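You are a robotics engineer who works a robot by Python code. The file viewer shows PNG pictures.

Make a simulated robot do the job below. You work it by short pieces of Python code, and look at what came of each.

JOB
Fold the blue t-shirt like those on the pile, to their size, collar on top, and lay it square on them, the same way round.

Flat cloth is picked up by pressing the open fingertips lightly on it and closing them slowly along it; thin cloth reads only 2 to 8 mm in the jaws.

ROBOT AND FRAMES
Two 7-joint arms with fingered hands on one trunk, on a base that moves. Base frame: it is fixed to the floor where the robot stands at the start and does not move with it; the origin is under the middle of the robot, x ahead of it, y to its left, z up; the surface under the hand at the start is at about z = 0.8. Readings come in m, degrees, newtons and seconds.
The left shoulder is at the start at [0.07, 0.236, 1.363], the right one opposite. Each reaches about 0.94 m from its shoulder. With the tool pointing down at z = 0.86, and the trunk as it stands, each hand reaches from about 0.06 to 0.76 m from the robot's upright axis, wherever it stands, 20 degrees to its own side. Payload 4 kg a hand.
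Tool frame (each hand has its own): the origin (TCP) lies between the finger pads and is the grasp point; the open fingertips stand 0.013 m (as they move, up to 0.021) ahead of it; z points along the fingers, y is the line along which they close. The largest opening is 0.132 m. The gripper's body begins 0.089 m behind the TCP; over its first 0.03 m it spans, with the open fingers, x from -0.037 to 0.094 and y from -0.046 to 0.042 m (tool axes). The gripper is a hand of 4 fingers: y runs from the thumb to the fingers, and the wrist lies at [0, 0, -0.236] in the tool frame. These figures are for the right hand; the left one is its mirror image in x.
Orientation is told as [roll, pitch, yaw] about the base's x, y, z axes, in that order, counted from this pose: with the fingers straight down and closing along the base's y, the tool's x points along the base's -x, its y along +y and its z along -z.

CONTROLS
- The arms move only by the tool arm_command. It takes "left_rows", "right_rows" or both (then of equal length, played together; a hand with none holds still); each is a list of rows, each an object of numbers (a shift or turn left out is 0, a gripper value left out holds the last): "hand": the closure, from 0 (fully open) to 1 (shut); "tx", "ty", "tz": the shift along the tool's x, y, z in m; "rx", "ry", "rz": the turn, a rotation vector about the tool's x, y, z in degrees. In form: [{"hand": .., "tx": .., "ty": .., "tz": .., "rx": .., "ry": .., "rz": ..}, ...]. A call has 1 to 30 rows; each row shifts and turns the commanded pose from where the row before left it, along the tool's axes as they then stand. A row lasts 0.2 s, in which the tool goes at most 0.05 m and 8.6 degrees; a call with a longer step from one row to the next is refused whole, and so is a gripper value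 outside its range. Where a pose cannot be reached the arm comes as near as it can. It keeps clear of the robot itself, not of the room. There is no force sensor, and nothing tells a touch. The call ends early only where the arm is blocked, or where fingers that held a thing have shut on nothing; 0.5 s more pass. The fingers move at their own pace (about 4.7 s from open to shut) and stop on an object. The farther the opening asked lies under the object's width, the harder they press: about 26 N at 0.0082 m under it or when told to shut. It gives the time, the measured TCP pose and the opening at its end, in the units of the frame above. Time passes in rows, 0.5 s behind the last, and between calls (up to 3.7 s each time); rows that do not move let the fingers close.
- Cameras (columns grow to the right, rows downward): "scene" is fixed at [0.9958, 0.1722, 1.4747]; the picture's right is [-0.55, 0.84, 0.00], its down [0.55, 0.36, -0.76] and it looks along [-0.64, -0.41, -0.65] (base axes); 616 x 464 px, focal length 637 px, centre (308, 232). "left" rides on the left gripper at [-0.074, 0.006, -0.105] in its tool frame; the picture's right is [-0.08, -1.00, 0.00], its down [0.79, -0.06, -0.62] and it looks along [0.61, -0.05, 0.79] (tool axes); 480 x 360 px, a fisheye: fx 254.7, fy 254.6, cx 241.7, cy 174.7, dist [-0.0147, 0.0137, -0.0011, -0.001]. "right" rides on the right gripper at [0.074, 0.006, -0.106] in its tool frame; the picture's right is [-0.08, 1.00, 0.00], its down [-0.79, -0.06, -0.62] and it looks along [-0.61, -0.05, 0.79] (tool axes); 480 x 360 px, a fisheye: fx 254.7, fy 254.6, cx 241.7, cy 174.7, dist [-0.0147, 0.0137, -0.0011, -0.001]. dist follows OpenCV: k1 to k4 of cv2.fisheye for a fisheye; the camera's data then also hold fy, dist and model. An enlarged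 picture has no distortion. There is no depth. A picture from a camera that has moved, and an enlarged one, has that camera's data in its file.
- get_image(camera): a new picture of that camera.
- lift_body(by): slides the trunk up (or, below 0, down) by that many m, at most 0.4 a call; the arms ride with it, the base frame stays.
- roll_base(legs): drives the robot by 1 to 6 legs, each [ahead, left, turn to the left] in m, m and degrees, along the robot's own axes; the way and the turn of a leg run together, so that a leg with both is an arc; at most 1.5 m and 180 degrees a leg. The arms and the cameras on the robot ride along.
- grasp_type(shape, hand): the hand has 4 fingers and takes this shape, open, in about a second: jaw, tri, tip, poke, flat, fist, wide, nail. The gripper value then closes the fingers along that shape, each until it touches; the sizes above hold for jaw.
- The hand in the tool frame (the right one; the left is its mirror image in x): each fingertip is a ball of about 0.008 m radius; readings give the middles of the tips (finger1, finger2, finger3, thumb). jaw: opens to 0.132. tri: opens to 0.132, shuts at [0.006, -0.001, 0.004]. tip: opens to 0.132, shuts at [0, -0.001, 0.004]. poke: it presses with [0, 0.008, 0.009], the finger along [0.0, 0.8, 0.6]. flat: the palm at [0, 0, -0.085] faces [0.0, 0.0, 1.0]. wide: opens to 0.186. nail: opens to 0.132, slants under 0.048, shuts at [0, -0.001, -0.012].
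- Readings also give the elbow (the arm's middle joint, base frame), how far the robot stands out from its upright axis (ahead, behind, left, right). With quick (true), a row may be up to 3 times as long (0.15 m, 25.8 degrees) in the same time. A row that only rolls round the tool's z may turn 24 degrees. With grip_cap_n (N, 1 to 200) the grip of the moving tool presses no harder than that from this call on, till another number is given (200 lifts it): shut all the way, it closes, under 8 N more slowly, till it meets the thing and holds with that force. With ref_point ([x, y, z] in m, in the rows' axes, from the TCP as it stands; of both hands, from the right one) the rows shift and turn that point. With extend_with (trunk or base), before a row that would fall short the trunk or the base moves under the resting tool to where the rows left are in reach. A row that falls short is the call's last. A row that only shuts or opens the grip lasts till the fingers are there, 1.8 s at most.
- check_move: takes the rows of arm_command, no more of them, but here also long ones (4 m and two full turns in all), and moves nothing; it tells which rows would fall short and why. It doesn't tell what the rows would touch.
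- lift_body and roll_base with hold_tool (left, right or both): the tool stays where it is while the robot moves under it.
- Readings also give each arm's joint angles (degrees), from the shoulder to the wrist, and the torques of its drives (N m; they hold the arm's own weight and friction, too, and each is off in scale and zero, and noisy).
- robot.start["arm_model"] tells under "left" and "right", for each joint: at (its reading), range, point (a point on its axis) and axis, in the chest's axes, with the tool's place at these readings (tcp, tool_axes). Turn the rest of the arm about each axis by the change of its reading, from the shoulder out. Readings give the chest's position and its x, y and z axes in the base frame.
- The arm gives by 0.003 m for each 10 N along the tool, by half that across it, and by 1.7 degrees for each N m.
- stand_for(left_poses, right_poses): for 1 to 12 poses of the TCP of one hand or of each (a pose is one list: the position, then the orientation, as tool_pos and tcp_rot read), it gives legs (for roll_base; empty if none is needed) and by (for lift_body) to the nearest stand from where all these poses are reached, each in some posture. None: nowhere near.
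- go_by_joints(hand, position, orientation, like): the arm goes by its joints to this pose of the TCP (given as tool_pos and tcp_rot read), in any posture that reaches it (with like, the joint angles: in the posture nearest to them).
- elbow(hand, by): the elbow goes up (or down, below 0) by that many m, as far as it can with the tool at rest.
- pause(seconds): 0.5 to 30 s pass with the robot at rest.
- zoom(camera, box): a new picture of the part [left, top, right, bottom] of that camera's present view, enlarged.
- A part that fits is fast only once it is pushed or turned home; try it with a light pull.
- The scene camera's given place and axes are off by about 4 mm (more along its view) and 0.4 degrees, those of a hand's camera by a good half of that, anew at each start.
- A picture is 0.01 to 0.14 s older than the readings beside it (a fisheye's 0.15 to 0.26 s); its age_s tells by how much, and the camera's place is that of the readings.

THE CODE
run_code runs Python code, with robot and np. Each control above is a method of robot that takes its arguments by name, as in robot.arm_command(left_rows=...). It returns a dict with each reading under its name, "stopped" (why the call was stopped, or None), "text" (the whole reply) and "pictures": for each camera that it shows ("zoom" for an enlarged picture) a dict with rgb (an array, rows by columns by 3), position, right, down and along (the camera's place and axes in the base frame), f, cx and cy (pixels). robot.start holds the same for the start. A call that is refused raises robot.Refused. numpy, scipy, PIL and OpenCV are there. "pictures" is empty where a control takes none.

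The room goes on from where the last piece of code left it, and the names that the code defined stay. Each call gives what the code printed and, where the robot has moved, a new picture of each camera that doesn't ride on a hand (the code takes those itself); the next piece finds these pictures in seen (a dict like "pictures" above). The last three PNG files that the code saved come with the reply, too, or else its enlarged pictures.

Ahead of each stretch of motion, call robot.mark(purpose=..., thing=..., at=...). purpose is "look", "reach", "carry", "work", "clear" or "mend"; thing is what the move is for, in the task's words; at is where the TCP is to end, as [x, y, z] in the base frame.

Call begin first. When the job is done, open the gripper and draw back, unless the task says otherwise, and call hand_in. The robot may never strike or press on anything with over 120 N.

Request:
begin()

```text
The code runs in /workdir/runs/start0.
time: 0.0
left_tool_pos: [0.5512, 0.1005, 1.0159]
left_tcp_rot: [0.3, 0.1, 0.2]
left_finger_gap: 0.1317
left_shape: jaw
left_fingertips: [[-0.0232, 0.0742, 0.0043], [-0.0004, 0.0742, 0.0051], [0.0233, 0.0746, 0.004], [0.0004, -0.0754, 0.0032]]
left_joint angles: [98.6, 21.3, -108.8, 90.7, -74.5, 7.6, -110.6]
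left_joint torques: [22.34, 1.38, 7.59, 0.46, -0.09, -0.11, 0.0]
left_elbow: [0.4019, 0.3341, 1.403]
right_tool_pos: [0.5076, -0.4288, 1.1185]
right_tcp_rot: [0.2, -0.2, 0.1]
right_finger_gap: 0.132
right_shape: jaw
right_fingertips: [[0.0227, 0.0736, 0.0052], [0.0002, 0.0738, 0.0046], [-0.0238, 0.074, 0.0046], [0.0003, -0.0746, 0.0036]]
right_joint angles: [-32.4, 139.4, 9.0, 103.9, -46.6, 30.9, 45.4]
right_joint torques: [14.91, 9.71, 6.19, -4.7, 0.23, -0.05, -0.01]
right_elbow: [0.2389, -0.4581, 1.5722]
trunk travel left (down, up): [-0.842, 0.098]
robot x, y, heading: [-0.0023, -0.0032, -0.1]
stands out: [0.65, 0.29, 0.41, 0.54]
chest position: [0.0051, -0.0013, 1.3629]
chest axes: [[1.0, 0.0, -0.0038], [0.0, 1.0, 0.001], [0.0038, -0.001, 1.0]]
at 0 s; pictures: scene
```

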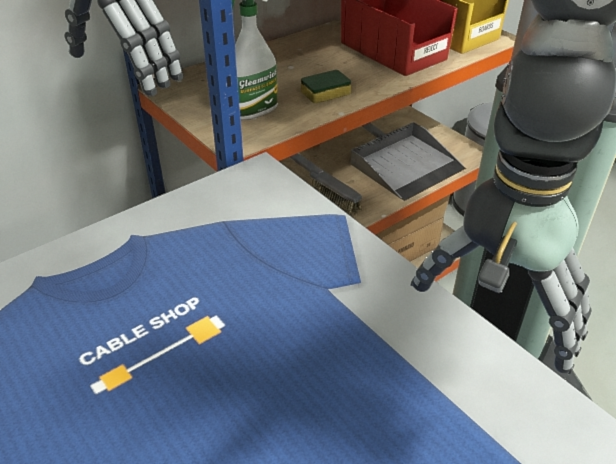

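```python
from PIL import Image
import json
print(robot.start.keys())
print(robot.start['arm_model'])
P={}
for c in ['left','right','scene']:
    r=robot.get_image(camera=c)
    p=r['pictures'][c]; P[c]=p
    print(c,{k:v for k,v in p.items() if k!='rgb'})
    im=Image.fromarray(p['rgb'])
    im=im.resize((im.width*2,im.height*2),Image.LANCZOS); im.save(f'{c}0.png')
```

```text
dict_keys(['stopped', 'text', 'time', 'left_tool_pos', 'left_tcp_rot', 'left_finger_gap', 'left_shape', 'left_fingertips', 'left_joint angles', 'left_joint torques', 'left_elbow', 'right_tool_pos', 'right_tcp_rot', 'right_finger_gap', 'right_shape', 'right_fingertips', 'right_joint angles', 'right_joint torques', 'right_elbow', 'trunk travel left (down, up)', 'robot x, y, heading', 'stands out', 'chest position', 'chest axes', 'pictures', 'arm_model'])
{'left': {'at': [98.63, 21.27, -108.8, 90.68, -74.47, 7.6, -110.64], 'range': [[-66.0, 170.0], [-23.0, 147.0], [-147.0, 147.0], [2.0, 144.0], [-84.0, 84.0], [-115.0, 115.0], [-172.0, 172.0]], 'point': [[0.0648, 0.1636, 0.0004], [0.0648, 0.2369, 0.0003], [0.1608, 0.2747, 0.0152], [0.3969, 0.3352, 0.0416], [0.5318, 0.0979, -0.0286], [0.542, 0.1019, -0.1063], [0.5424, 0.1021, -0.1613]], 'axis': [[0.0, -1.0, 0.001], [-0.1538, 0.001, 0.9881], [-0.9208, -0.3629, -0.1429], [0.0301, 0.2994, -0.9537], [-0.9254, -0.3523, -0.1398], [-0.356, 0.9345, 0.0013], [-0.0066, -0.0039, 1.0]], 'slides': [False, False, False, False, False, False, False], 'tcp': [0.5436, 0.1028, -0.3427], 'tool_axes': [[-1.0, -0.0037, -0.0066], [-0.0037, 1.0, 0.0039], [0.0066, 0.0039, -1.0]]}, 'right': {'at': [-32.39, 139.44, 9.02, 103.89, -46.57, 30.91, 45.36], 'range': [[-66.0, 170.0], [-23.0, 147.0], [-147.0, 147.0], [2.0, 144.0], [-84.0, 84.0], [-115.0, 115.0], [-172.0, 172.0]], 'point':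 [[0.0648, -0.1609, 0.0007], [0.0648, -0.2341, 0.0008], [0.107, -0.3018, 0.0678], [0.2333, -0.456, 0.2106], [0.4672, -0.399, 0.064], [0.4967, -0.4271, -0.0031], [0.4973, -0.4271, -0.0581]], 'axis': [[0.0, -1.0, 0.001], [-0.8464, 0.0005, 0.5325], [0.4046, -0.6496, 0.6437], [0.2093, 0.7509, 0.6263], [0.6065, -0.6021, 0.5193], [0.7009, 0.7132, 0.0084], [0.0105, 0.0014, -0.9999]], 'slides': [False, False, False, False, False, False, False], 'tcp': [0.4992, -0.4268, -0.2394], 'tool_axes': [[-0.9999, -0.0023, -0.0105], [-0.0024, 1.0, 0.0014], [0.0105, 0.0014, -0.9999]]}}
left {'position': array([0.6255, 0.1063, 1.121 ]), 'right': array([ 0.0812, -0.9967, -0.0056]), 'down': array([-0.7848, -0.0674,  0.616 ]), 'along': array([-0.6144, -0.0456, -0.7877]), 'f': 254.7, 'cx': 241.7, 'cy': 174.7, 'fy': 254.6, 'dist': array([-0.0147,  0.0137, -0.0011, -0.001 ]), 'model': 'fisheye', 'age_s': 0.197}
right {'position': array([ 0.4341, -0.4242,  1.2243]), 'right': array([0.075 , 0.9972, 0.0035]), 'down': array([ 0.7824, -0.0611,  0.6198]), 'along': array([ 0.6183, -0.0437, -0.7848]), 'f': 254.7, 'cx': 241.7, 'cy': 174.7, 'fy': 254.6, 'dist': array([-0.0147,  0.0137, -0.0011, -0.001 ]), 'model': 'fisheye', 'age_s': 0.249}
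scene {'position': array([0.9958, 0.1722, 1.4747]), 'right': array([-0.5467,  0.8373,  0.    ]), 'down': array([ 0.5456,  0.3563, -0.7585]), 'along': array([-0.6351, -0.4147, -0.6517]), 'f': 637.4, 'cx': 308.0, 'cy': 232.0, 'age_s': 0.088}
at 0 s; pictures: left0.png, right0.png, scene0.png
```

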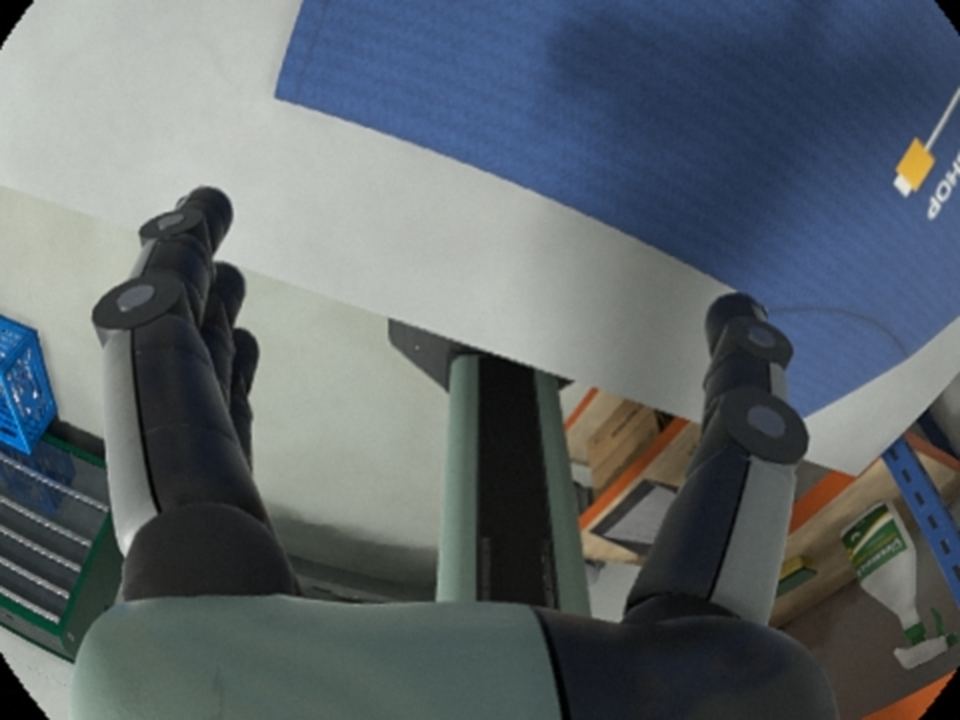

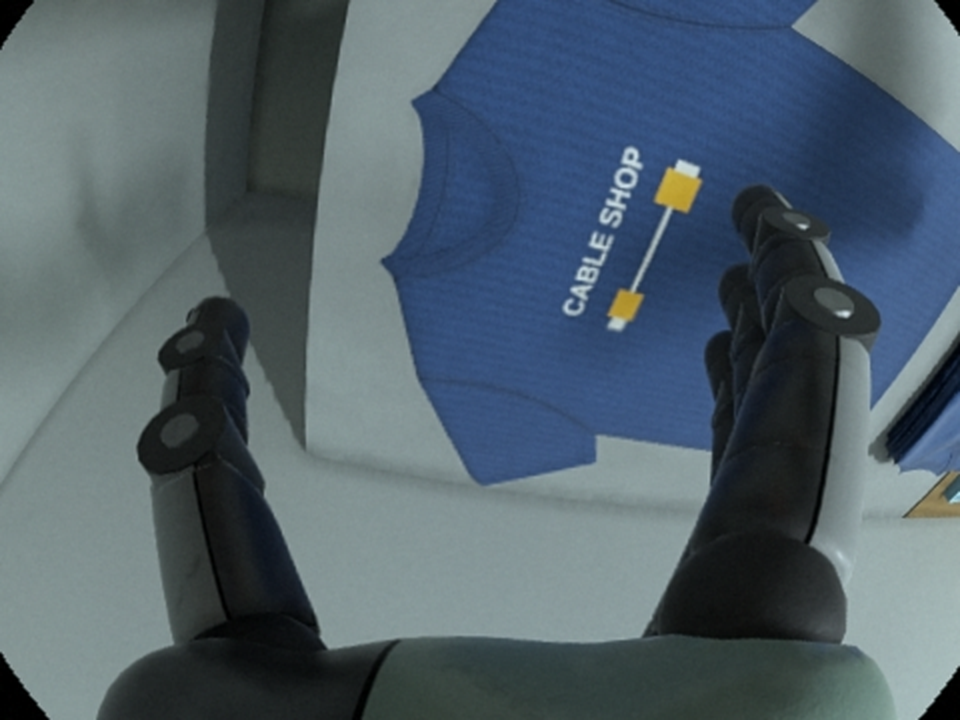

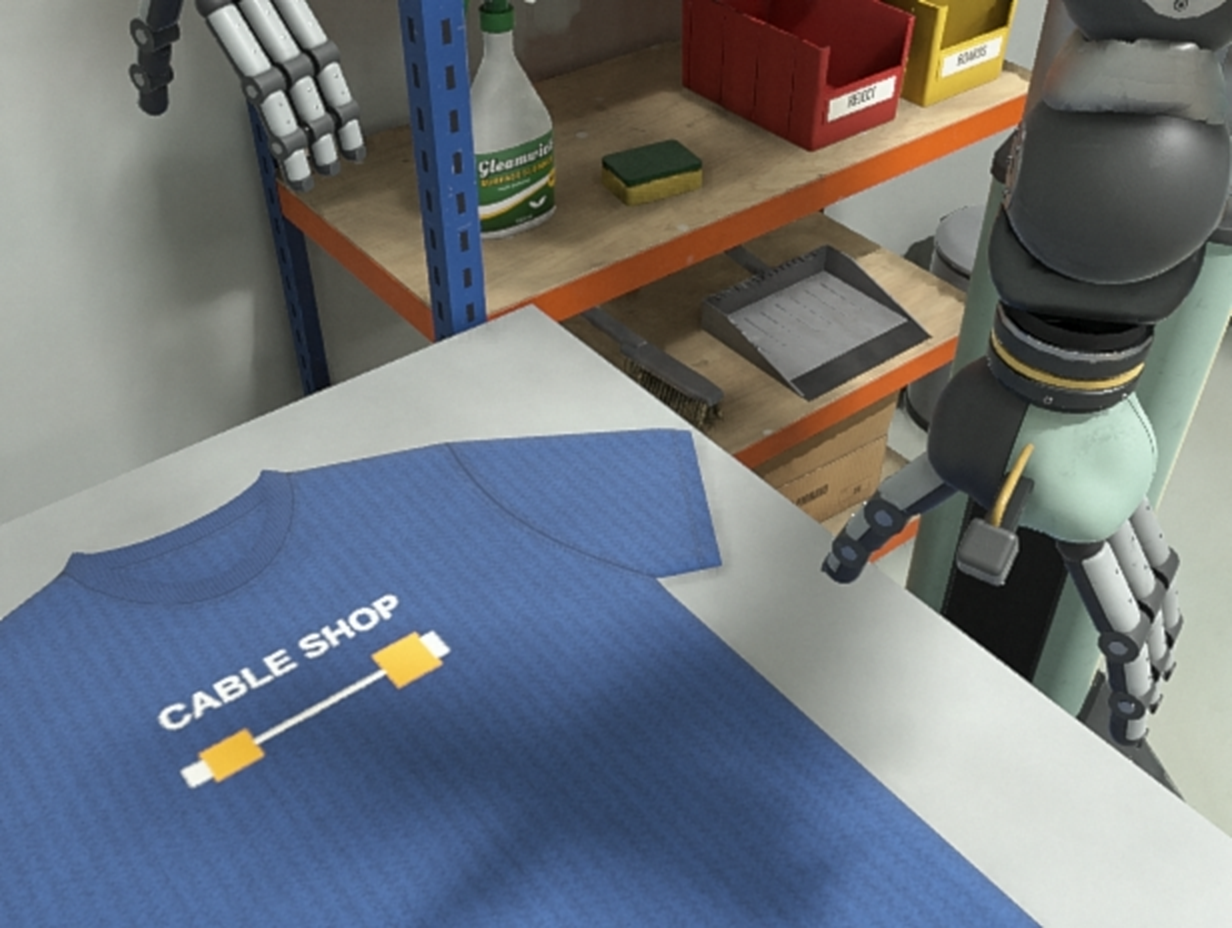

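```python
import cv2
from PIL import ImageDraw
from scipy.spatial.transform import Rotation as Rot
def proj(p,X):
    X=np.asarray(X,float); d=X-np.asarray(p['position'])
    x=d@np.asarray(p['right']); y=d@np.asarray(p['down']); z=d@np.asarray(p['along'])
    if p.get('model')=='fisheye':
        r=np.hypot(x,y)+1e-12; th=np.arctan2(r,z); k=p['dist']
        td=th*(1+k[0]*th**2+k[1]*th**4+k[2]*th**6+k[3]*th**8)
        u=p['f']*td*x/r+p['cx']; v=p['fy']*td*y/r+p['cy']
        bad=th>1.4
    else:
        u=p['f']*x/z+p['cx']; v=p['f']*y/z+p['cy']; bad=z<=0
    return np.where(bad,-1e4,u),np.where(bad,-1e4,v)
def ray(p,u,v):
    if p.get('model')=='fisheye':
        a=(u-p['cx'])/p['f']; b=(v-p['cy'])/p['fy']; td=np.hypot(a,b); th=td; k=p['dist']
        for i in range(20): th=td/(1+k[0]*th**2+k[1]*th**4+k[2]*th**6+k[3]*th**8)
        d=np.array([np.sin(th)*a/td,np.sin(th)*b/td,np.cos(th)])
    else: d=np.array([(u-p['cx'])/p['f'],(v-p['cy'])/p['f'],1.])
    w=d[0]*np.asarray(p['right'])+d[1]*np.asarray(p['down'])+d[2]*np.asarray(p['along'])
    return w/np.linalg.norm(w)
def hit(p,u,v,z=0.8):
    w=ray(p,u,v); o=np.asarray(p['position']); return o+w*(z-o[2])/w[2]
def tri(obs):
    A=np.zeros((3,3));b=np.zeros(3)
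    for p,u,v in obs:
        w=ray(p,u,v);M=np.eye(3)-np.outer(w,w);A+=M;b+=M@np.asarray(p['position'])
    X=np.linalg.solve(A,b)
    return X,[float(np.linalg.norm(np.cross(X-p['position'],ray(p,u,v)))) for p,u,v in obs]
def ortho(p,z=0.8,xr=(0.1,1.3),yr=(-0.7,0.9),s=800,name=None,grid=0.1):
    W=int((yr[1]-yr[0])*s);H=int((xr[1]-xr[0])*s)
    Y,X=np.meshgrid(yr[1]-(np.arange(W)+.5)/s,xr[1]-(np.arange(H)+.5)/s)
    u,v=proj(p,np.stack([X,Y,np.full_like(X,z)],-1))
    im=cv2.remap(p['rgb'],u.astype(np.float32),v.astype(np.float32),cv2.INTER_CUBIC)
    I=Image.fromarray(im)
    if grid:
        d=ImageDraw.Draw(I,'RGBA')
        for x in np.arange(np.ceil(xr[0]/grid)*grid,xr[1],grid):
            d.line([(0,(xr[1]-x)*s),(W,(xr[1]-x)*s)],fill=(255,255,0,70)); d.text((2,(xr[1]-x)*s),f'{x:.2f}',fill=(255,0,0))
        for y in np.arange(np.ceil(yr[0]/grid)*grid,yr[1],grid):
            d.line([((yr[1]-y)*s,0),((yr[1]-y)*s,H)],fill=(255,255,0,70)); d.text(((yr[1]-y)*s,2),f'{y:.2f}',fill=(255,0,0))
    if name: I.save(name)
    return I
for c in P: ortho(P[c],name=f'o_{c}.png')
```

```text
at 0 s; pictures: o_left.png, o_right.png, o_scene.png
```

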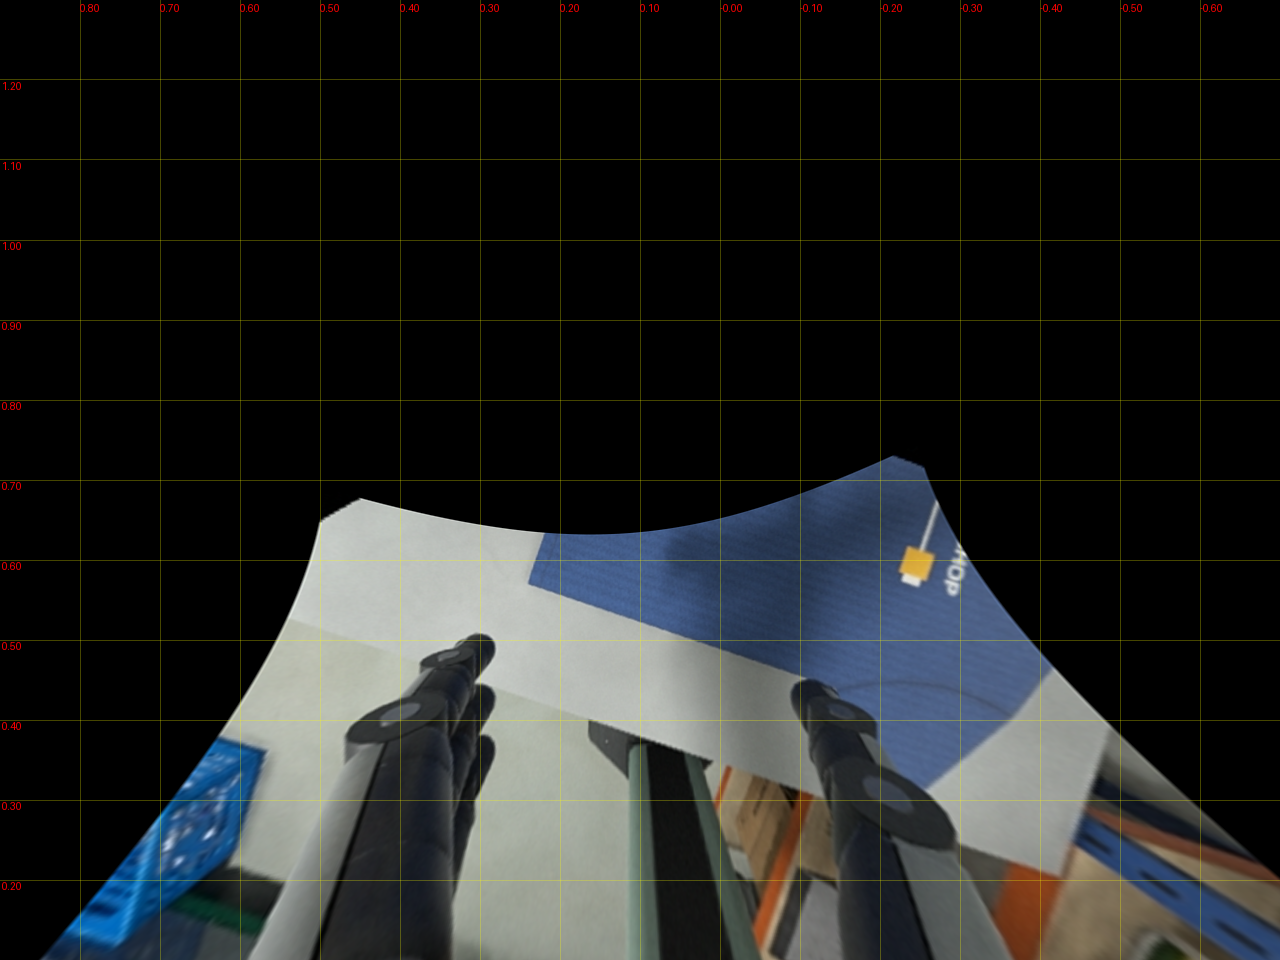

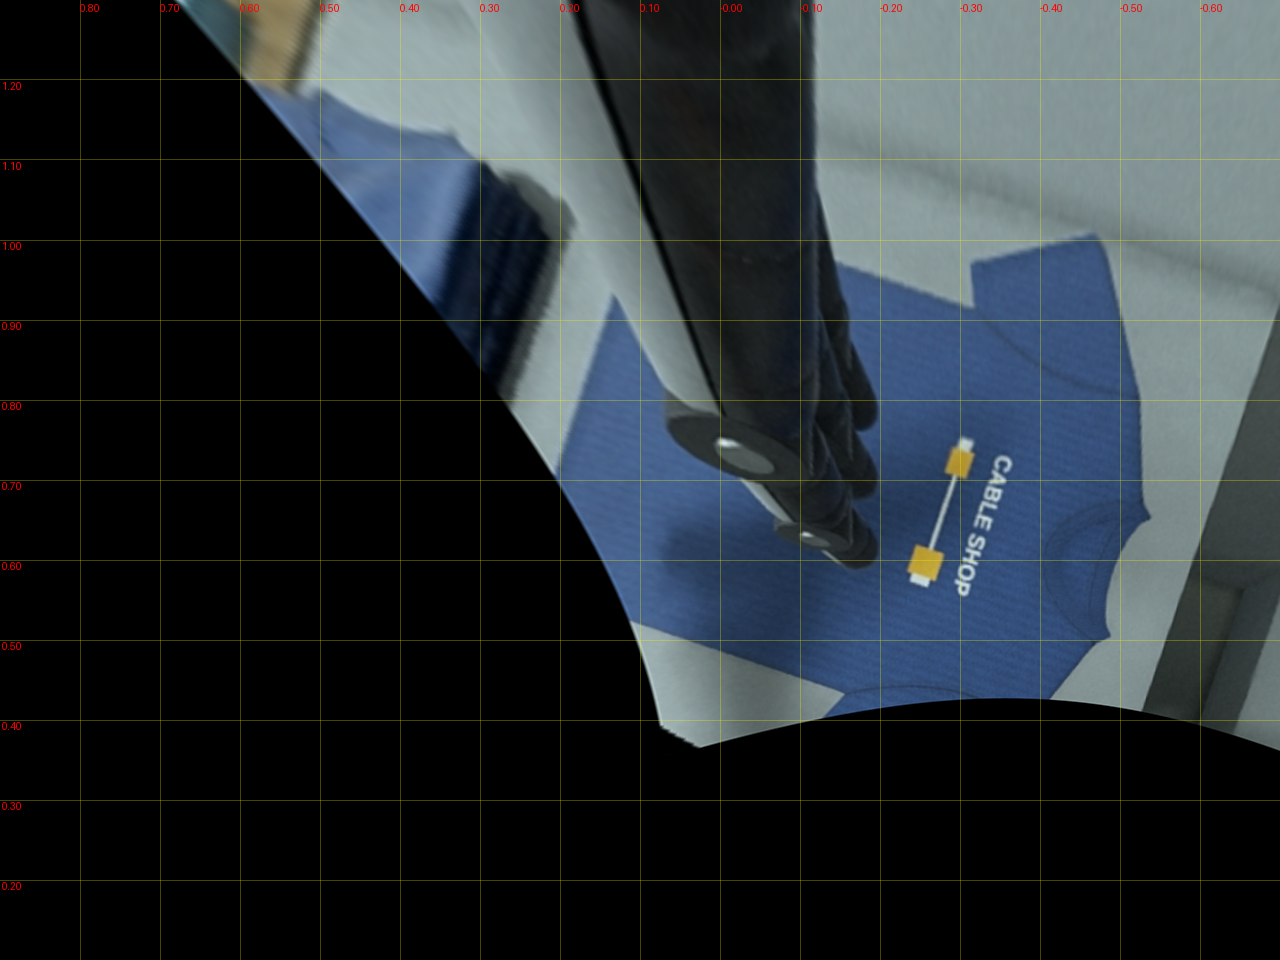

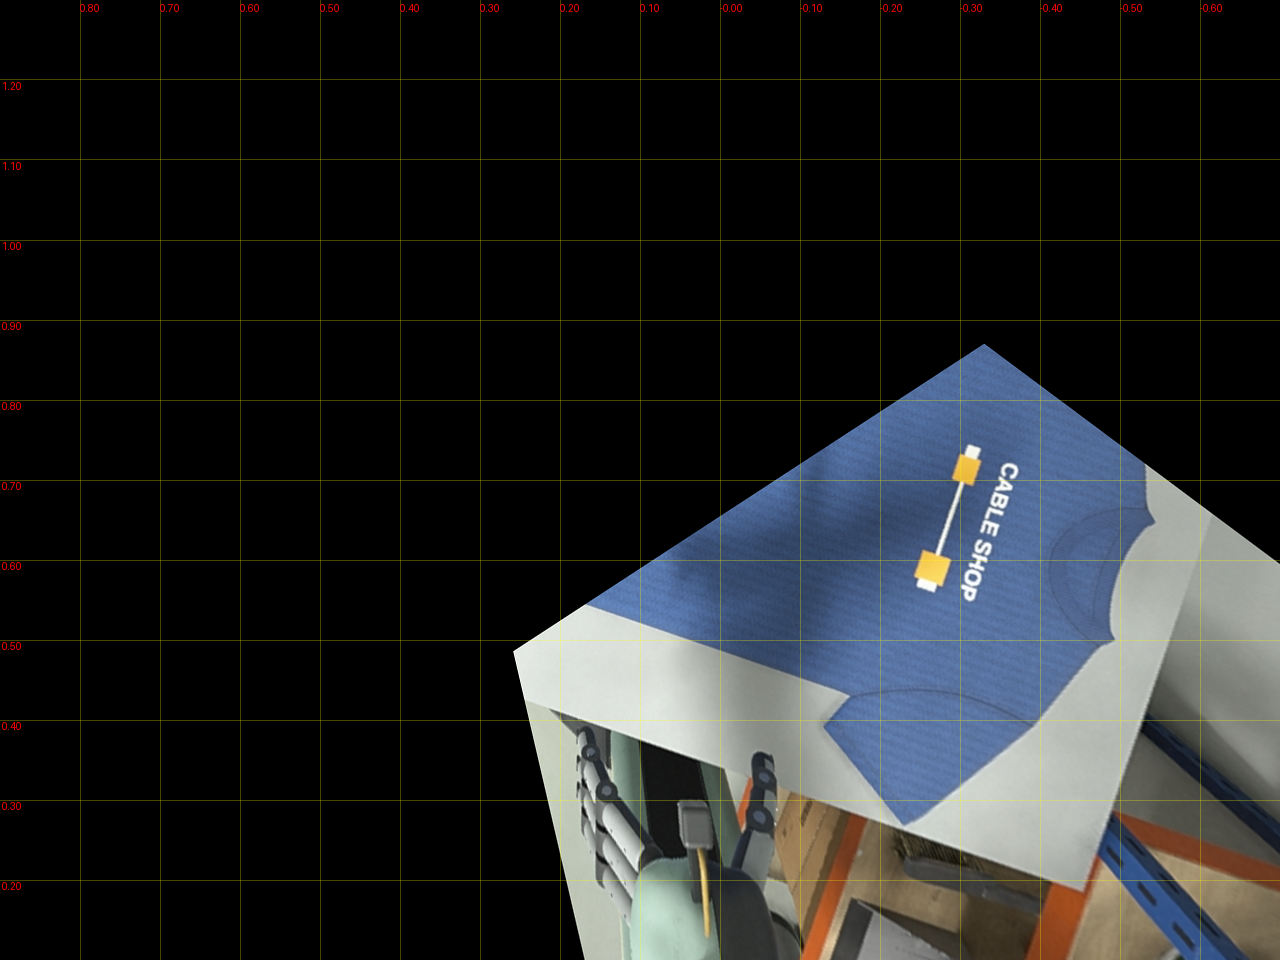

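```python
r=robot.zoom(camera='right',box=[400,140,480,280]); Z=r['pictures']['zoom']; print(Z['rgb'].shape)
Image.fromarray(Z['rgb']).save('z.png')
def blobs(p):
    a=p['rgb'].astype(int)
    m=((a[...,0]>130)&(a[...,0]-a[...,2]>70)&(a[...,1]>100)).astype(np.uint8)
    n,l,st,c=cv2.connectedComponentsWithStats(m)
    return [(tuple(np.round(c[i],2)),st[i,4]) for i in range(1,n) if st[i,4]>60]
for c in P: print(c,blobs(P[c]))
```

```text
(480, 480, 3)
left [((np.float64(457.31), np.float64(81.95)), np.int32(244))]
right [((np.float64(338.35), np.float64(94.8)), np.int32(281)), ((np.float64(312.26), np.float64(152.09)), np.int32(137))]
scene [((np.float64(479.99), np.float64(24.98)), np.int32(1299)), ((np.float64(476.4), np.float64(67.27)), np.int32(1042)), ((np.float64(452.23), np.float64(184.54)), np.int32(243)), ((np.float64(553.79), np.float64(190.18)), np.int32(92)), ((np.float64(505.37), np.float64(241.16)), np.int32(134)), ((np.float64(202.74), np.float64(329.73)), np.int32(492)), ((np.float64(115.31), np.float64(377.07)), np.int32(434))]
at 0 s; pictures: z.png
```

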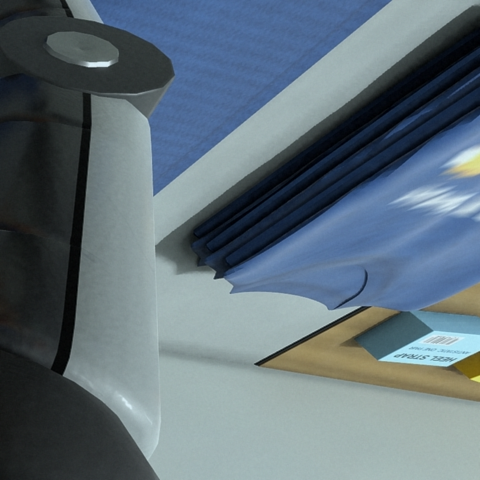

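```python
print(tri([(P['left'],457.31,81.95),(P['right'],338.35,94.8),(P['scene'],202.74,329.73)]))
print(tri([(P['right'],312.26,152.09),(P['scene'],115.31,377.07)]))
print({k:v for k,v in Z.items() if k!='rgb'})
r=robot.zoom(camera='right',box=[450,130,480,270]); Z2=r['pictures']['zoom']; print(Z2['rgb'].shape,{k:v for k,v in Z2.items() if k!='rgb'})
Image.fromarray(Z2['rgb']).resize((960,960),Image.LANCZOS).save('z.png')
ortho(Z2,z=0.86,name='oz.png')
```

```text
(array([ 0.59481497, -0.25791252,  0.79885263]), [0.007452348045760457, 0.0019464803773380514, 0.007427550726412127])
(array([ 0.71594058, -0.30222295,  0.80773002]), [0.0003410487027806224, 0.00034104870278073936])
{'position': array([ 0.4341, -0.4242,  1.2243]), 'right': array([0.075 , 0.9972, 0.0035]), 'down': array([ 0.7824, -0.0611,  0.6198]), 'along': array([ 0.6183, -0.0437, -0.7848]), 'f': 553.0, 'cx': -377.7, 'cy': 111.0, 'age_s': 0.249}
(480, 480, 3) {'position': array([ 0.4341, -0.4242,  1.2243]), 'right': array([0.075 , 0.9972, 0.0035]), 'down': array([ 0.7824, -0.0611,  0.6198]), 'along': array([ 0.6183, -0.0437, -0.7848]), 'f': 562.6, 'cx': -480.2, 'cy': 146.6, 'age_s': 0.249}
at 0 s; pictures: z.png, oz.png
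```

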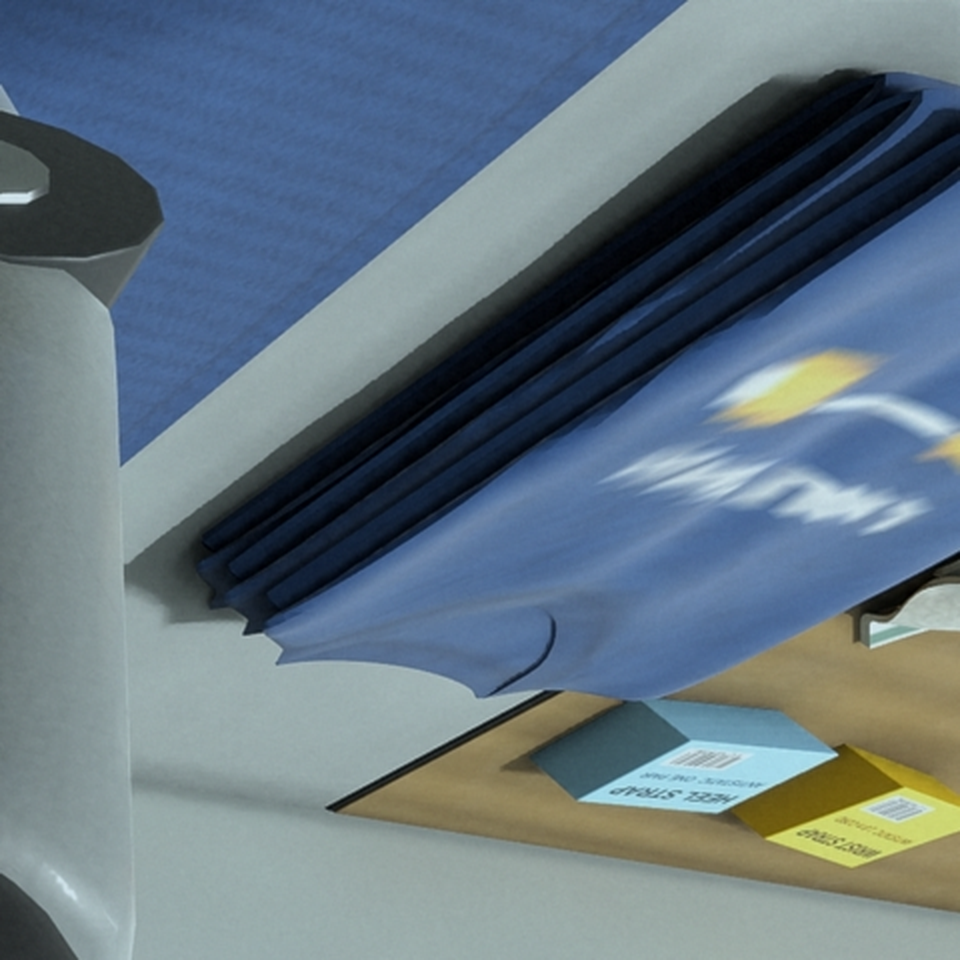

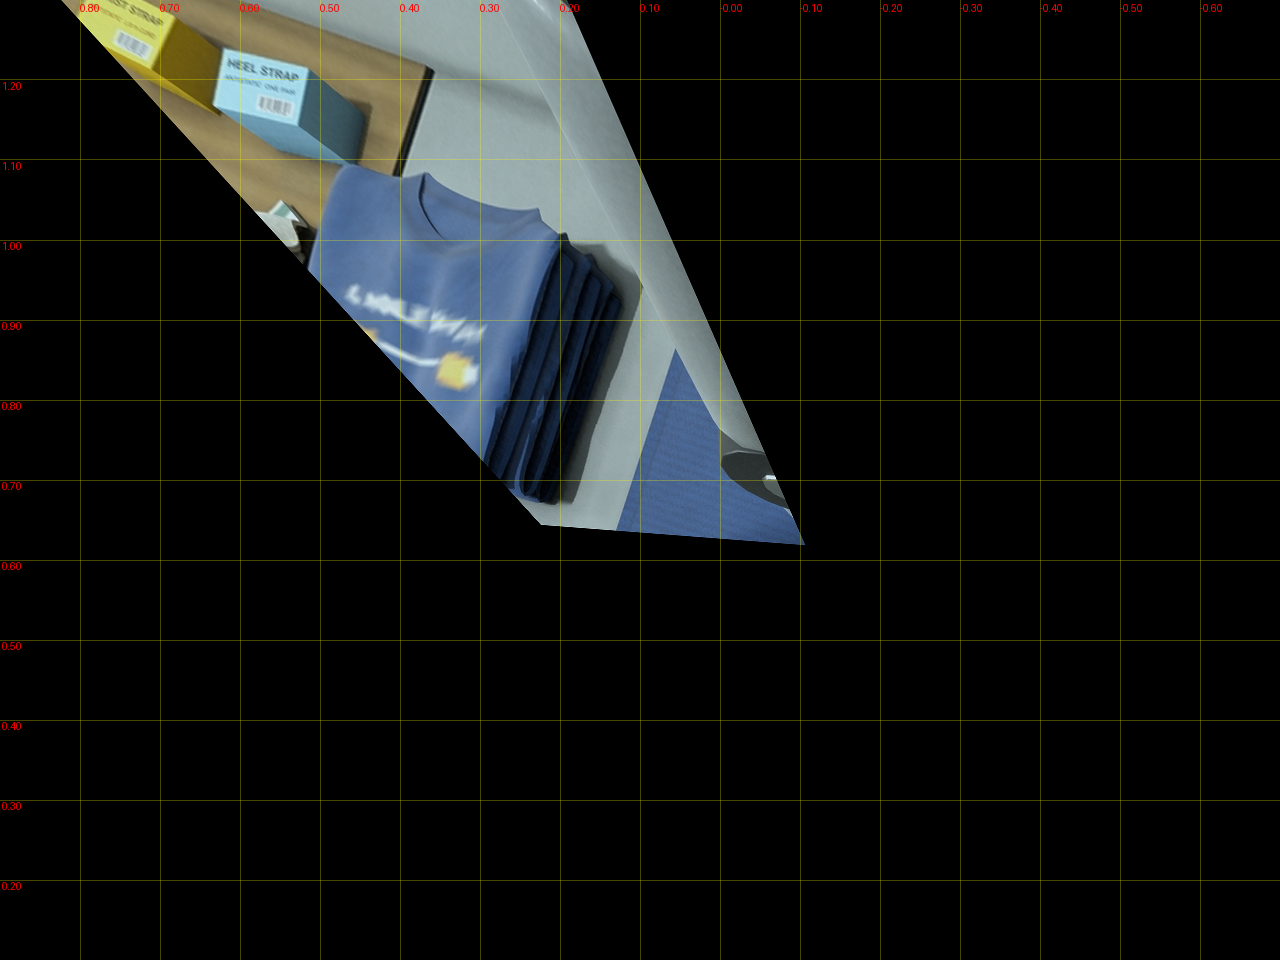

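```python
r=robot.zoom(camera='scene',box=[20,200,180,360]); Image.fromarray(r['pictures']['zoom']['rgb']).resize((900,900),Image.LANCZOS).save('z1.png')
r=robot.zoom(camera='left',box=[370,190,480,350]); ZL=r['pictures']['zoom']; Image.fromarray(ZL['rgb']).resize((960,960),Image.LANCZOS).save('z2.png')
r=robot.zoom(camera='left',box=[150,130,330,330]); ZL2=r['pictures']['zoom']; Image.fromarray(ZL2['rgb']).resize((960,960),Image.LANCZOS).save('z3.png')
print(ZL['rgb'].shape,ZL2['rgb'].shape)
```

```text
(480, 480, 3) (480, 480, 3)
at 0 s; pictures: z1.png, z2.png, z3.png
```

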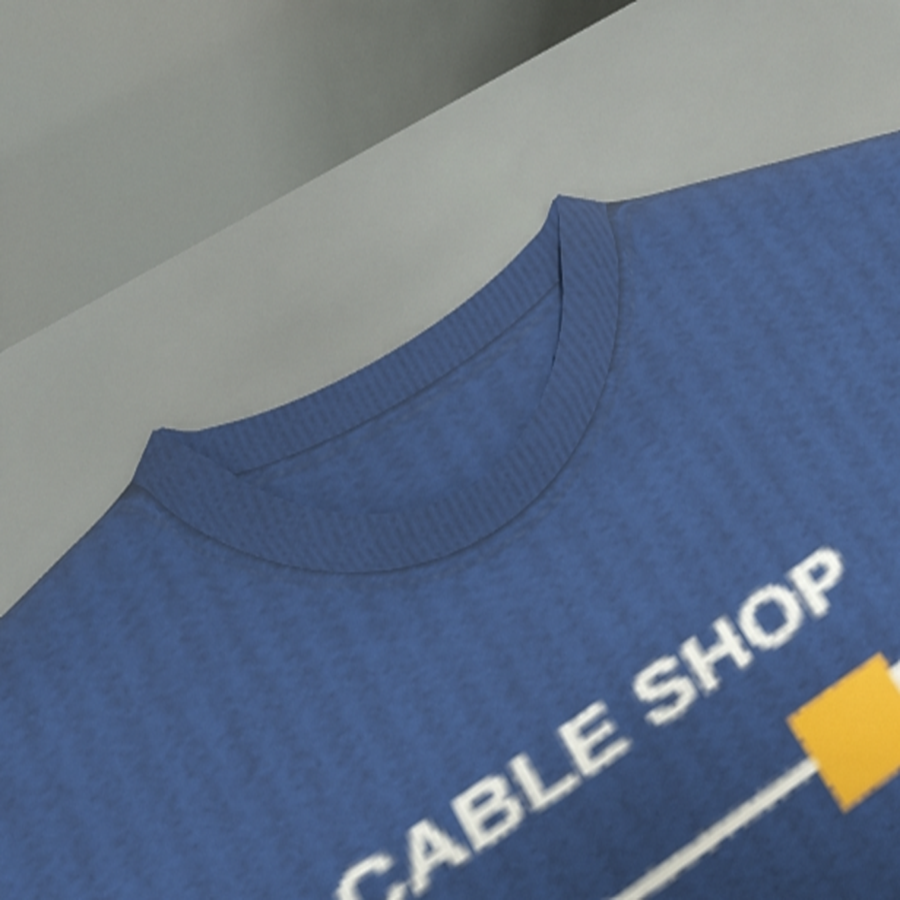

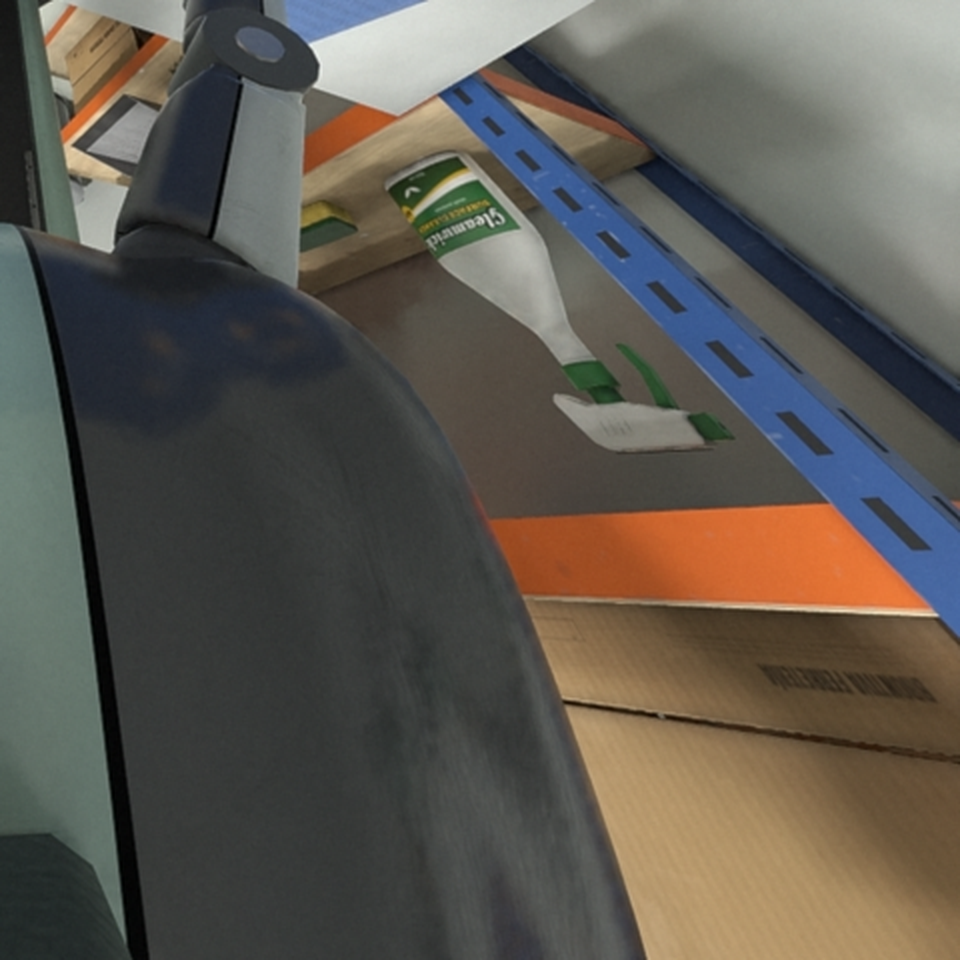

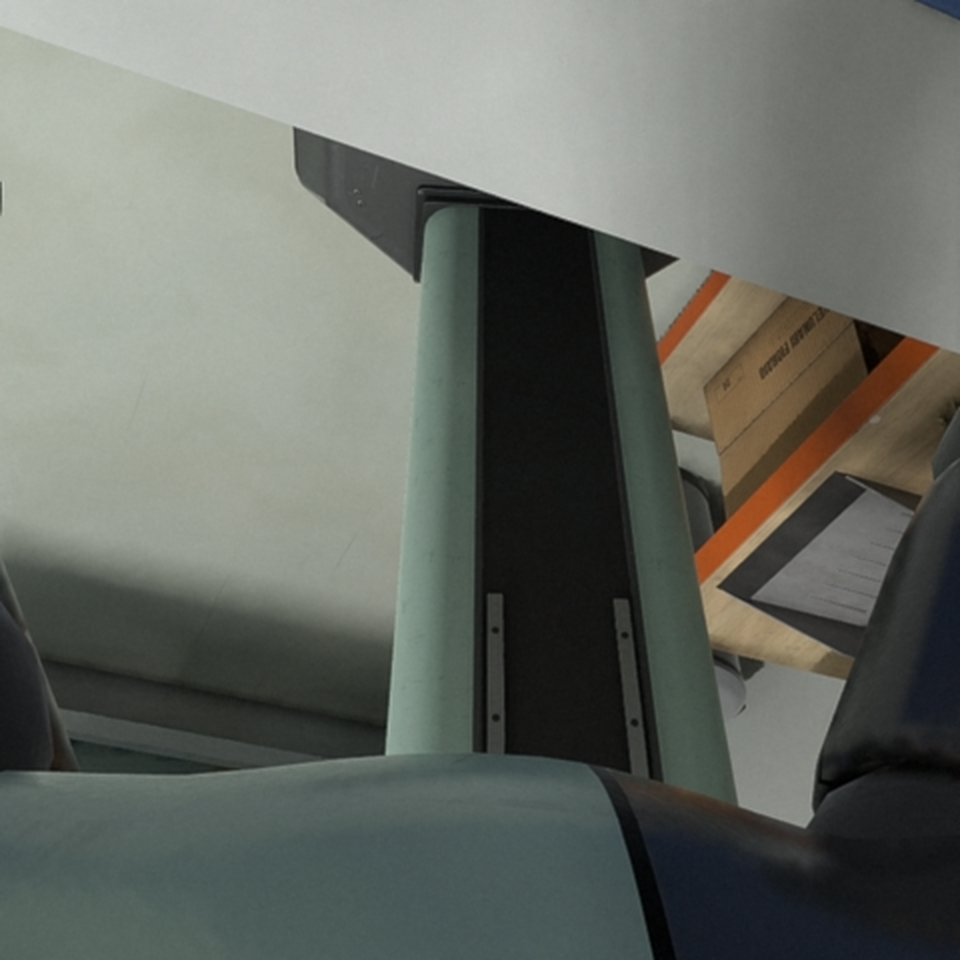

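```python
S=P['scene']
# table edge
e=[hit(S,533/2,305/2),hit(S,1200/2,822/2),hit(P['left'],0,92.5),hit(P['left'],850/2,475/2)]
print(np.round(e,3))
d=e[1]-e[0]; print(np.degrees(np.arctan2(d[0],d[1])))
d=e[2]-e[3]; print(np.degrees(np.arctan2(d[0],d[1])))
ANG=-18.7
U=np.array([np.cos(np.radians(ANG)),np.sin(np.radians(ANG)),0]);V=np.array([-U[1],U[0],0]);Zv=np.array([0,0,1.])
def T(X): X=np.asarray(X);return np.array([X@U,X@V,X[2]])
def B(u,v,z): return u*U+v*V+z*Zv
X,err=tri([(S,497/2,22/2),(ZL,592/2,376/2)]);print('bottle collar',T(X),err)
X,err=tri([(S,652/2,160/2),(ZL,330/2,233/2)]);print('sponge',T(X),err)
# post: vertical line
def vline(obs):
    A=[];b=[]
    for p,u,v in obs:
        w=ray(p,u,v);n=np.array([-w[1],w[0]]);n/=np.linalg.norm(n);A.append(n);b.append(n@p['position'][:2])
    return np.linalg.lstsq(np.array(A),np.array(b),rcond=None)[0]
q=vline([(S,463/2,240/2),(S,447/2,30/2),(ZL,728/2,358/2),(ZL,895/2,523/2)]);print('post',q,T([*q,0]))
for n,(p,u,v) in dict(hemN=(P['left'],276/2,96/2),pitN=(S,655/2,577/2),slN1=(S,721/2,566/2),slN2=(S,691/2,431/2),shN=(S,447/2,443/2),colN=(S,263/2,470/2),colF=(S,74/2,553/2),
    colNr=(P['right'],412/2,101/2),colFr=(P['right'],381/2,261/2),shF=(P['right'],420/2,379/2),slF2=(P['right'],482/2,485/2),slF1=(P['right'],596/2,461/2),pitF=(P['right'],596/2,434/2),pitNr=(P['right'],792/2,26/2),hemr=(P['right'],871/2,409/2),hemr2=(P['right'],958/2,290/2),sideF=(P['right'],710/2,450/2),sideN=(P['right'],958/2,152/2),tabFR=(P['right'],306/2,447/2)).items():
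    print(n,np.round(T(hit(p,u,v,0.803)),3))
def orthoT(p,z=0.8,ur=(0.25,1.2),vr=(-0.45,1.0),s=800,name=None,grid=0.1):
    q=dict(p)
    for k in ['position','right','down','along']: q[k]=T(p[k])
    return ortho(q,z,ur,vr,s,name,grid)
orthoT(Z2,z=0.87,ur=(0.45,1.15),vr=(0.3,1.1),s=1200,name='oz.png',grid=0.05)
```

```text
[[ 0.187 -0.45   0.8  ]
 [ 0.424  0.226  0.8  ]
 [ 0.526  0.54   0.8  ]
 [ 0.207 -0.411  0.8  ]]
19.328684950516863
18.570912034482273
bottle collar [ 0.24272777 -0.52390105  1.00343359] [0.0019121513576694181, 0.0019121513576694103]
sponge [ 0.0908729  -0.47975818  0.82397086] [0.008995611327866651, 0.0089956113278667]
post [ 0.2382166  -0.48422078] [ 0.38088869 -0.38228356  0.        ]
hemN [0.465 0.407 0.803]
pitN [ 0.461 -0.015  0.803]
slN1 [0.415 0.007 0.803]
slN2 [ 0.33  -0.127  0.803]
shN [ 0.498 -0.239  0.803]
colN [ 0.633 -0.302  0.803]
colF [ 0.787 -0.302  0.803]
colNr [ 0.634 -0.299  0.803]
colFr [ 0.79  -0.299  0.803]
shF [ 0.927 -0.236  0.803]
slF2 [ 1.1   -0.121  0.803]
slF1 [1.016 0.014 0.803]
pitF [ 0.965 -0.008  0.803]
pitNr [ 0.459 -0.009  0.803]
hemr [0.836 0.422 0.803]
hemr2 [0.609 0.425 0.803]
sideF [0.964 0.171 0.803]
sideN [0.462 0.271 0.803]
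tabFR [ 1.087 -0.365  0.803]
at 0 s; pictures: oz.png
```

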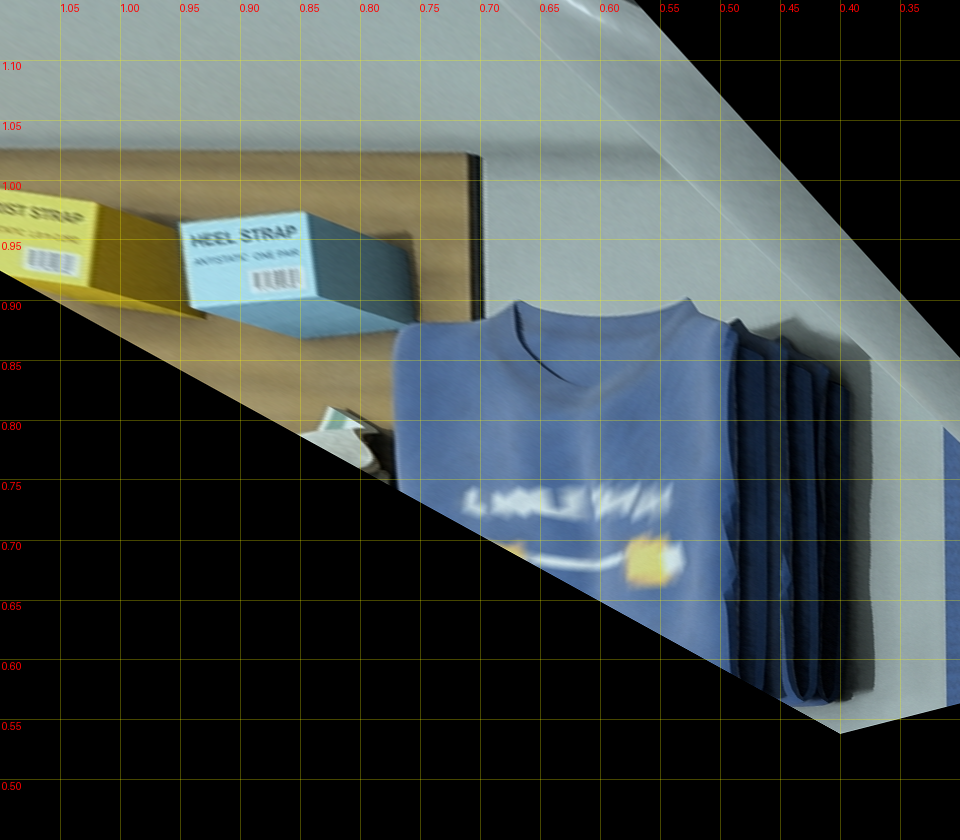

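```python
from scipy.optimize import least_squares
AM=robot.start['arm_model']
def fk(side,q):
    m=AM[side]; Rm=np.eye(3); t=np.zeros(3); pts=[]
    for i in range(7):
        a=np.array(m['axis'][i]);a/=np.linalg.norm(a);p=np.array(m['point'][i])
        pts.append(Rm@p+t)
        Ri=Rot.from_rotvec(a*np.radians(q[i]-m['at'][i])).as_matrix()
        t=t+Rm@(p-Ri@p); Rm=Rm@Ri
    return Rm@np.array(m['tcp'])+t, Rm@np.array(m['tool_axes']).T, np.array(pts)
R0=np.diag([-1.,1,-1])
def RB(rpy): return Rot.from_euler('xyz',rpy,degrees=True).as_matrix()@R0
def rpy_of(R): return Rot.from_matrix(R@R0.T).as_euler('xyz',degrees=True)
RZ=lambda a: Rot.from_euler('z',a,degrees=True).as_matrix()
def RT(yaw,tilt=0,side=0):
    # table frame: yaw about z, then tilt>0 = fingers point toward +u, side>0 = fingers point toward +v
    return RZ(ANG)@Rot.from_euler('x',side,degrees=True).as_matrix()@Rot.from_euler('y',-tilt,degrees=True).as_matrix()@RZ(yaw)@R0
def ik(side,X,R,base,q0,w=0.002):
    bu,bv,bh,bz=base; Rc=RZ(ANG+bh); c=B(bu,bv,bz)
    Xc=Rc.T@(X-c); Rr=Rc.T@R; rg=np.array(AM[side]['range'])
    def f(q):
        p,Rm,_=fk(side,q)
        return np.r_[(p-Xc)*10,Rot.from_matrix(Rm@Rr.T).as_rotvec()*3,w*np.radians(q-q0)]
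    s=least_squares(f,np.clip(q0,rg[:,0]+3,rg[:,1]-3),bounds=(rg[:,0]+2,rg[:,1]-2))
    p,Rm,pts=fk(side,s.x)
    return s.x,np.linalg.norm(s.fun[:6])/10,np.array([T(Rc@k+c) for k in pts])
np.set_printoptions(precision=3,suppress=True,linewidth=150)
print(fk('left',AM['left']['at'])[:2])
base=(0.05,0.24,0,1.30)
for side,path in dict(right=[(0.57,-0.235,0.81,90,0),(0.76,-0.2,1.08,90,10),(0.44,-0.18,0.82,90,20),(0.73,-0.18,0.81,90,0),(0.47,-0.18,1.08,90,0),(0.48,0.11,0.81,0,0),(0.48,0.11,1.22,0,0)],
                      left=[(0.57,0.38,0.81,90,0),(0.76,0.41,1.08,90,10),(0.44,0.43,0.82,90,20),(0.73,0.43,0.81,90,0),(0.47,0.43,1.08,90,0),(0.69,0.11,0.81,0,0),(0.69,0.11,1.22,0,0)]).items():
    q=np.array(AM[side]['at'])
    for u,v,z,yaw,tl in path:
        q,e,pts=ik(side,B(u,v,z),RT(yaw,tl),base,q)
        print(side,(u,v,z),np.round(q),round(e,4),'elbow',pts[3])
def pose(u,v,z,yaw,tl=0,sd=0): return [*map(float,B(u,v,z)),*map(float,rpy_of(RT(yaw,tl,sd)))]
r=robot.stand_for(left_poses=[pose(0.57,0.38,0.81,90),pose(0.86,0.38,0.81,90)],right_poses=[pose(0.57,-0.235,0.81,90),pose(0.86,-0.235,0.81,90)]);print(r['text'])
r=robot.stand_for(left_poses=[pose(0.95,0.78,1.22,90,30),pose(0.6,0.78,0.87,90,30)],right_poses=[pose(0.95,0.55,1.22,90,30),pose(0.6,0.55,0.87,90,30)]);print(r['text'])
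print(robot.check_move(right_rows=[{'tz':0.1,'rz':-60}])['text'])
```

```text
(array([ 0.544,  0.103, -0.343]), array([[-1.   , -0.004,  0.007],
       [-0.004,  1.   ,  0.004],
       [-0.007,  0.004, -1.   ]]))
right (0.57, -0.235, 0.81) [-64. 144.  -1.  91. -13.  18. -38.] 0.0394 elbow [ 0.38  -0.199  1.397]
right (0.76, -0.2, 1.08) [-64. 145.  43.  56. -62.  31. -67.] 0.015 elbow [ 0.391 -0.176  1.411]
right (0.44, -0.18, 0.82) [-64.  97.  20. 121. -29. -26. -69.] 0.0 elbow [ 0.176 -0.337  1.298]
right (0.73, -0.18, 0.81) [-64. 145.  11.  84. -20.  20. -38.] 0.1244 elbow [ 0.387 -0.188  1.401]
right (0.47, -0.18, 1.08) [-17. 145.  -7. 120. -36.  30. -39.] 0.0 elbow [ 0.225 -0.196  1.563]
right (0.48, 0.11, 0.81) [-64. 145.  29. 124. -31.  -5.  75.] 0.1112 elbow [ 0.39  -0.181  1.406]
right (0.48, 0.11, 1.22) [-44. 145.  76. 117. -82.  39.  81.] 0.016 elbow [ 0.33  -0.168  1.513]
left (0.57, 0.38, 0.81) [  77.   26. -103.   85.  -71.  -10.  -32.] 0.0 elbow [0.43  0.604 1.221]
left (0.76, 0.41, 1.08) [ 104.   15. -104.   51.  -82.   11.  -53.] 0.0 elbow [0.45  0.535 1.376]
left (0.44, 0.43, 0.82) [  78.   44. -118.  128.  -59.  -48.  -14.] 0.0 elbow [0.376 0.698 1.232]
left (0.73, 0.43, 0.81) [  86.    3. -145.   39.  -45.   36.  -36.] 0.0 elbow [0.46  0.477 1.25 ]
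left (0.47, 0.43, 1.08) [ 137.   36. -130.  127.  -61.   24.   -6.] 0.0 elbow [0.332 0.662 1.502]
left (0.69, 0.11, 0.81) [  83.  -21. -134.   35.  -50.   26. -110.] 0.0514 elbow [0.426 0.331 1.239]
left (0.69, 0.11, 1.22) [ 132.  -21. -145.   51.  -34.   71.  -86.] 0.0405 elbow [0.368 0.336 1.494]
legs: [[0.3, 0.0, 0.0], [0.0, 0.0, -15.0]]
by: -0.1
legs: [[0.45, 0.375, 0.0]]
by: 0.0
every row is in reach
right fingertips at the last pose, as now bent (base frame): [[0.431, -0.411, 1.014], [0.443, -0.391, 1.014], [0.454, -0.371, 1.015], [0.572, -0.465, 1.016]]
at 0 s; pictures: scene
```

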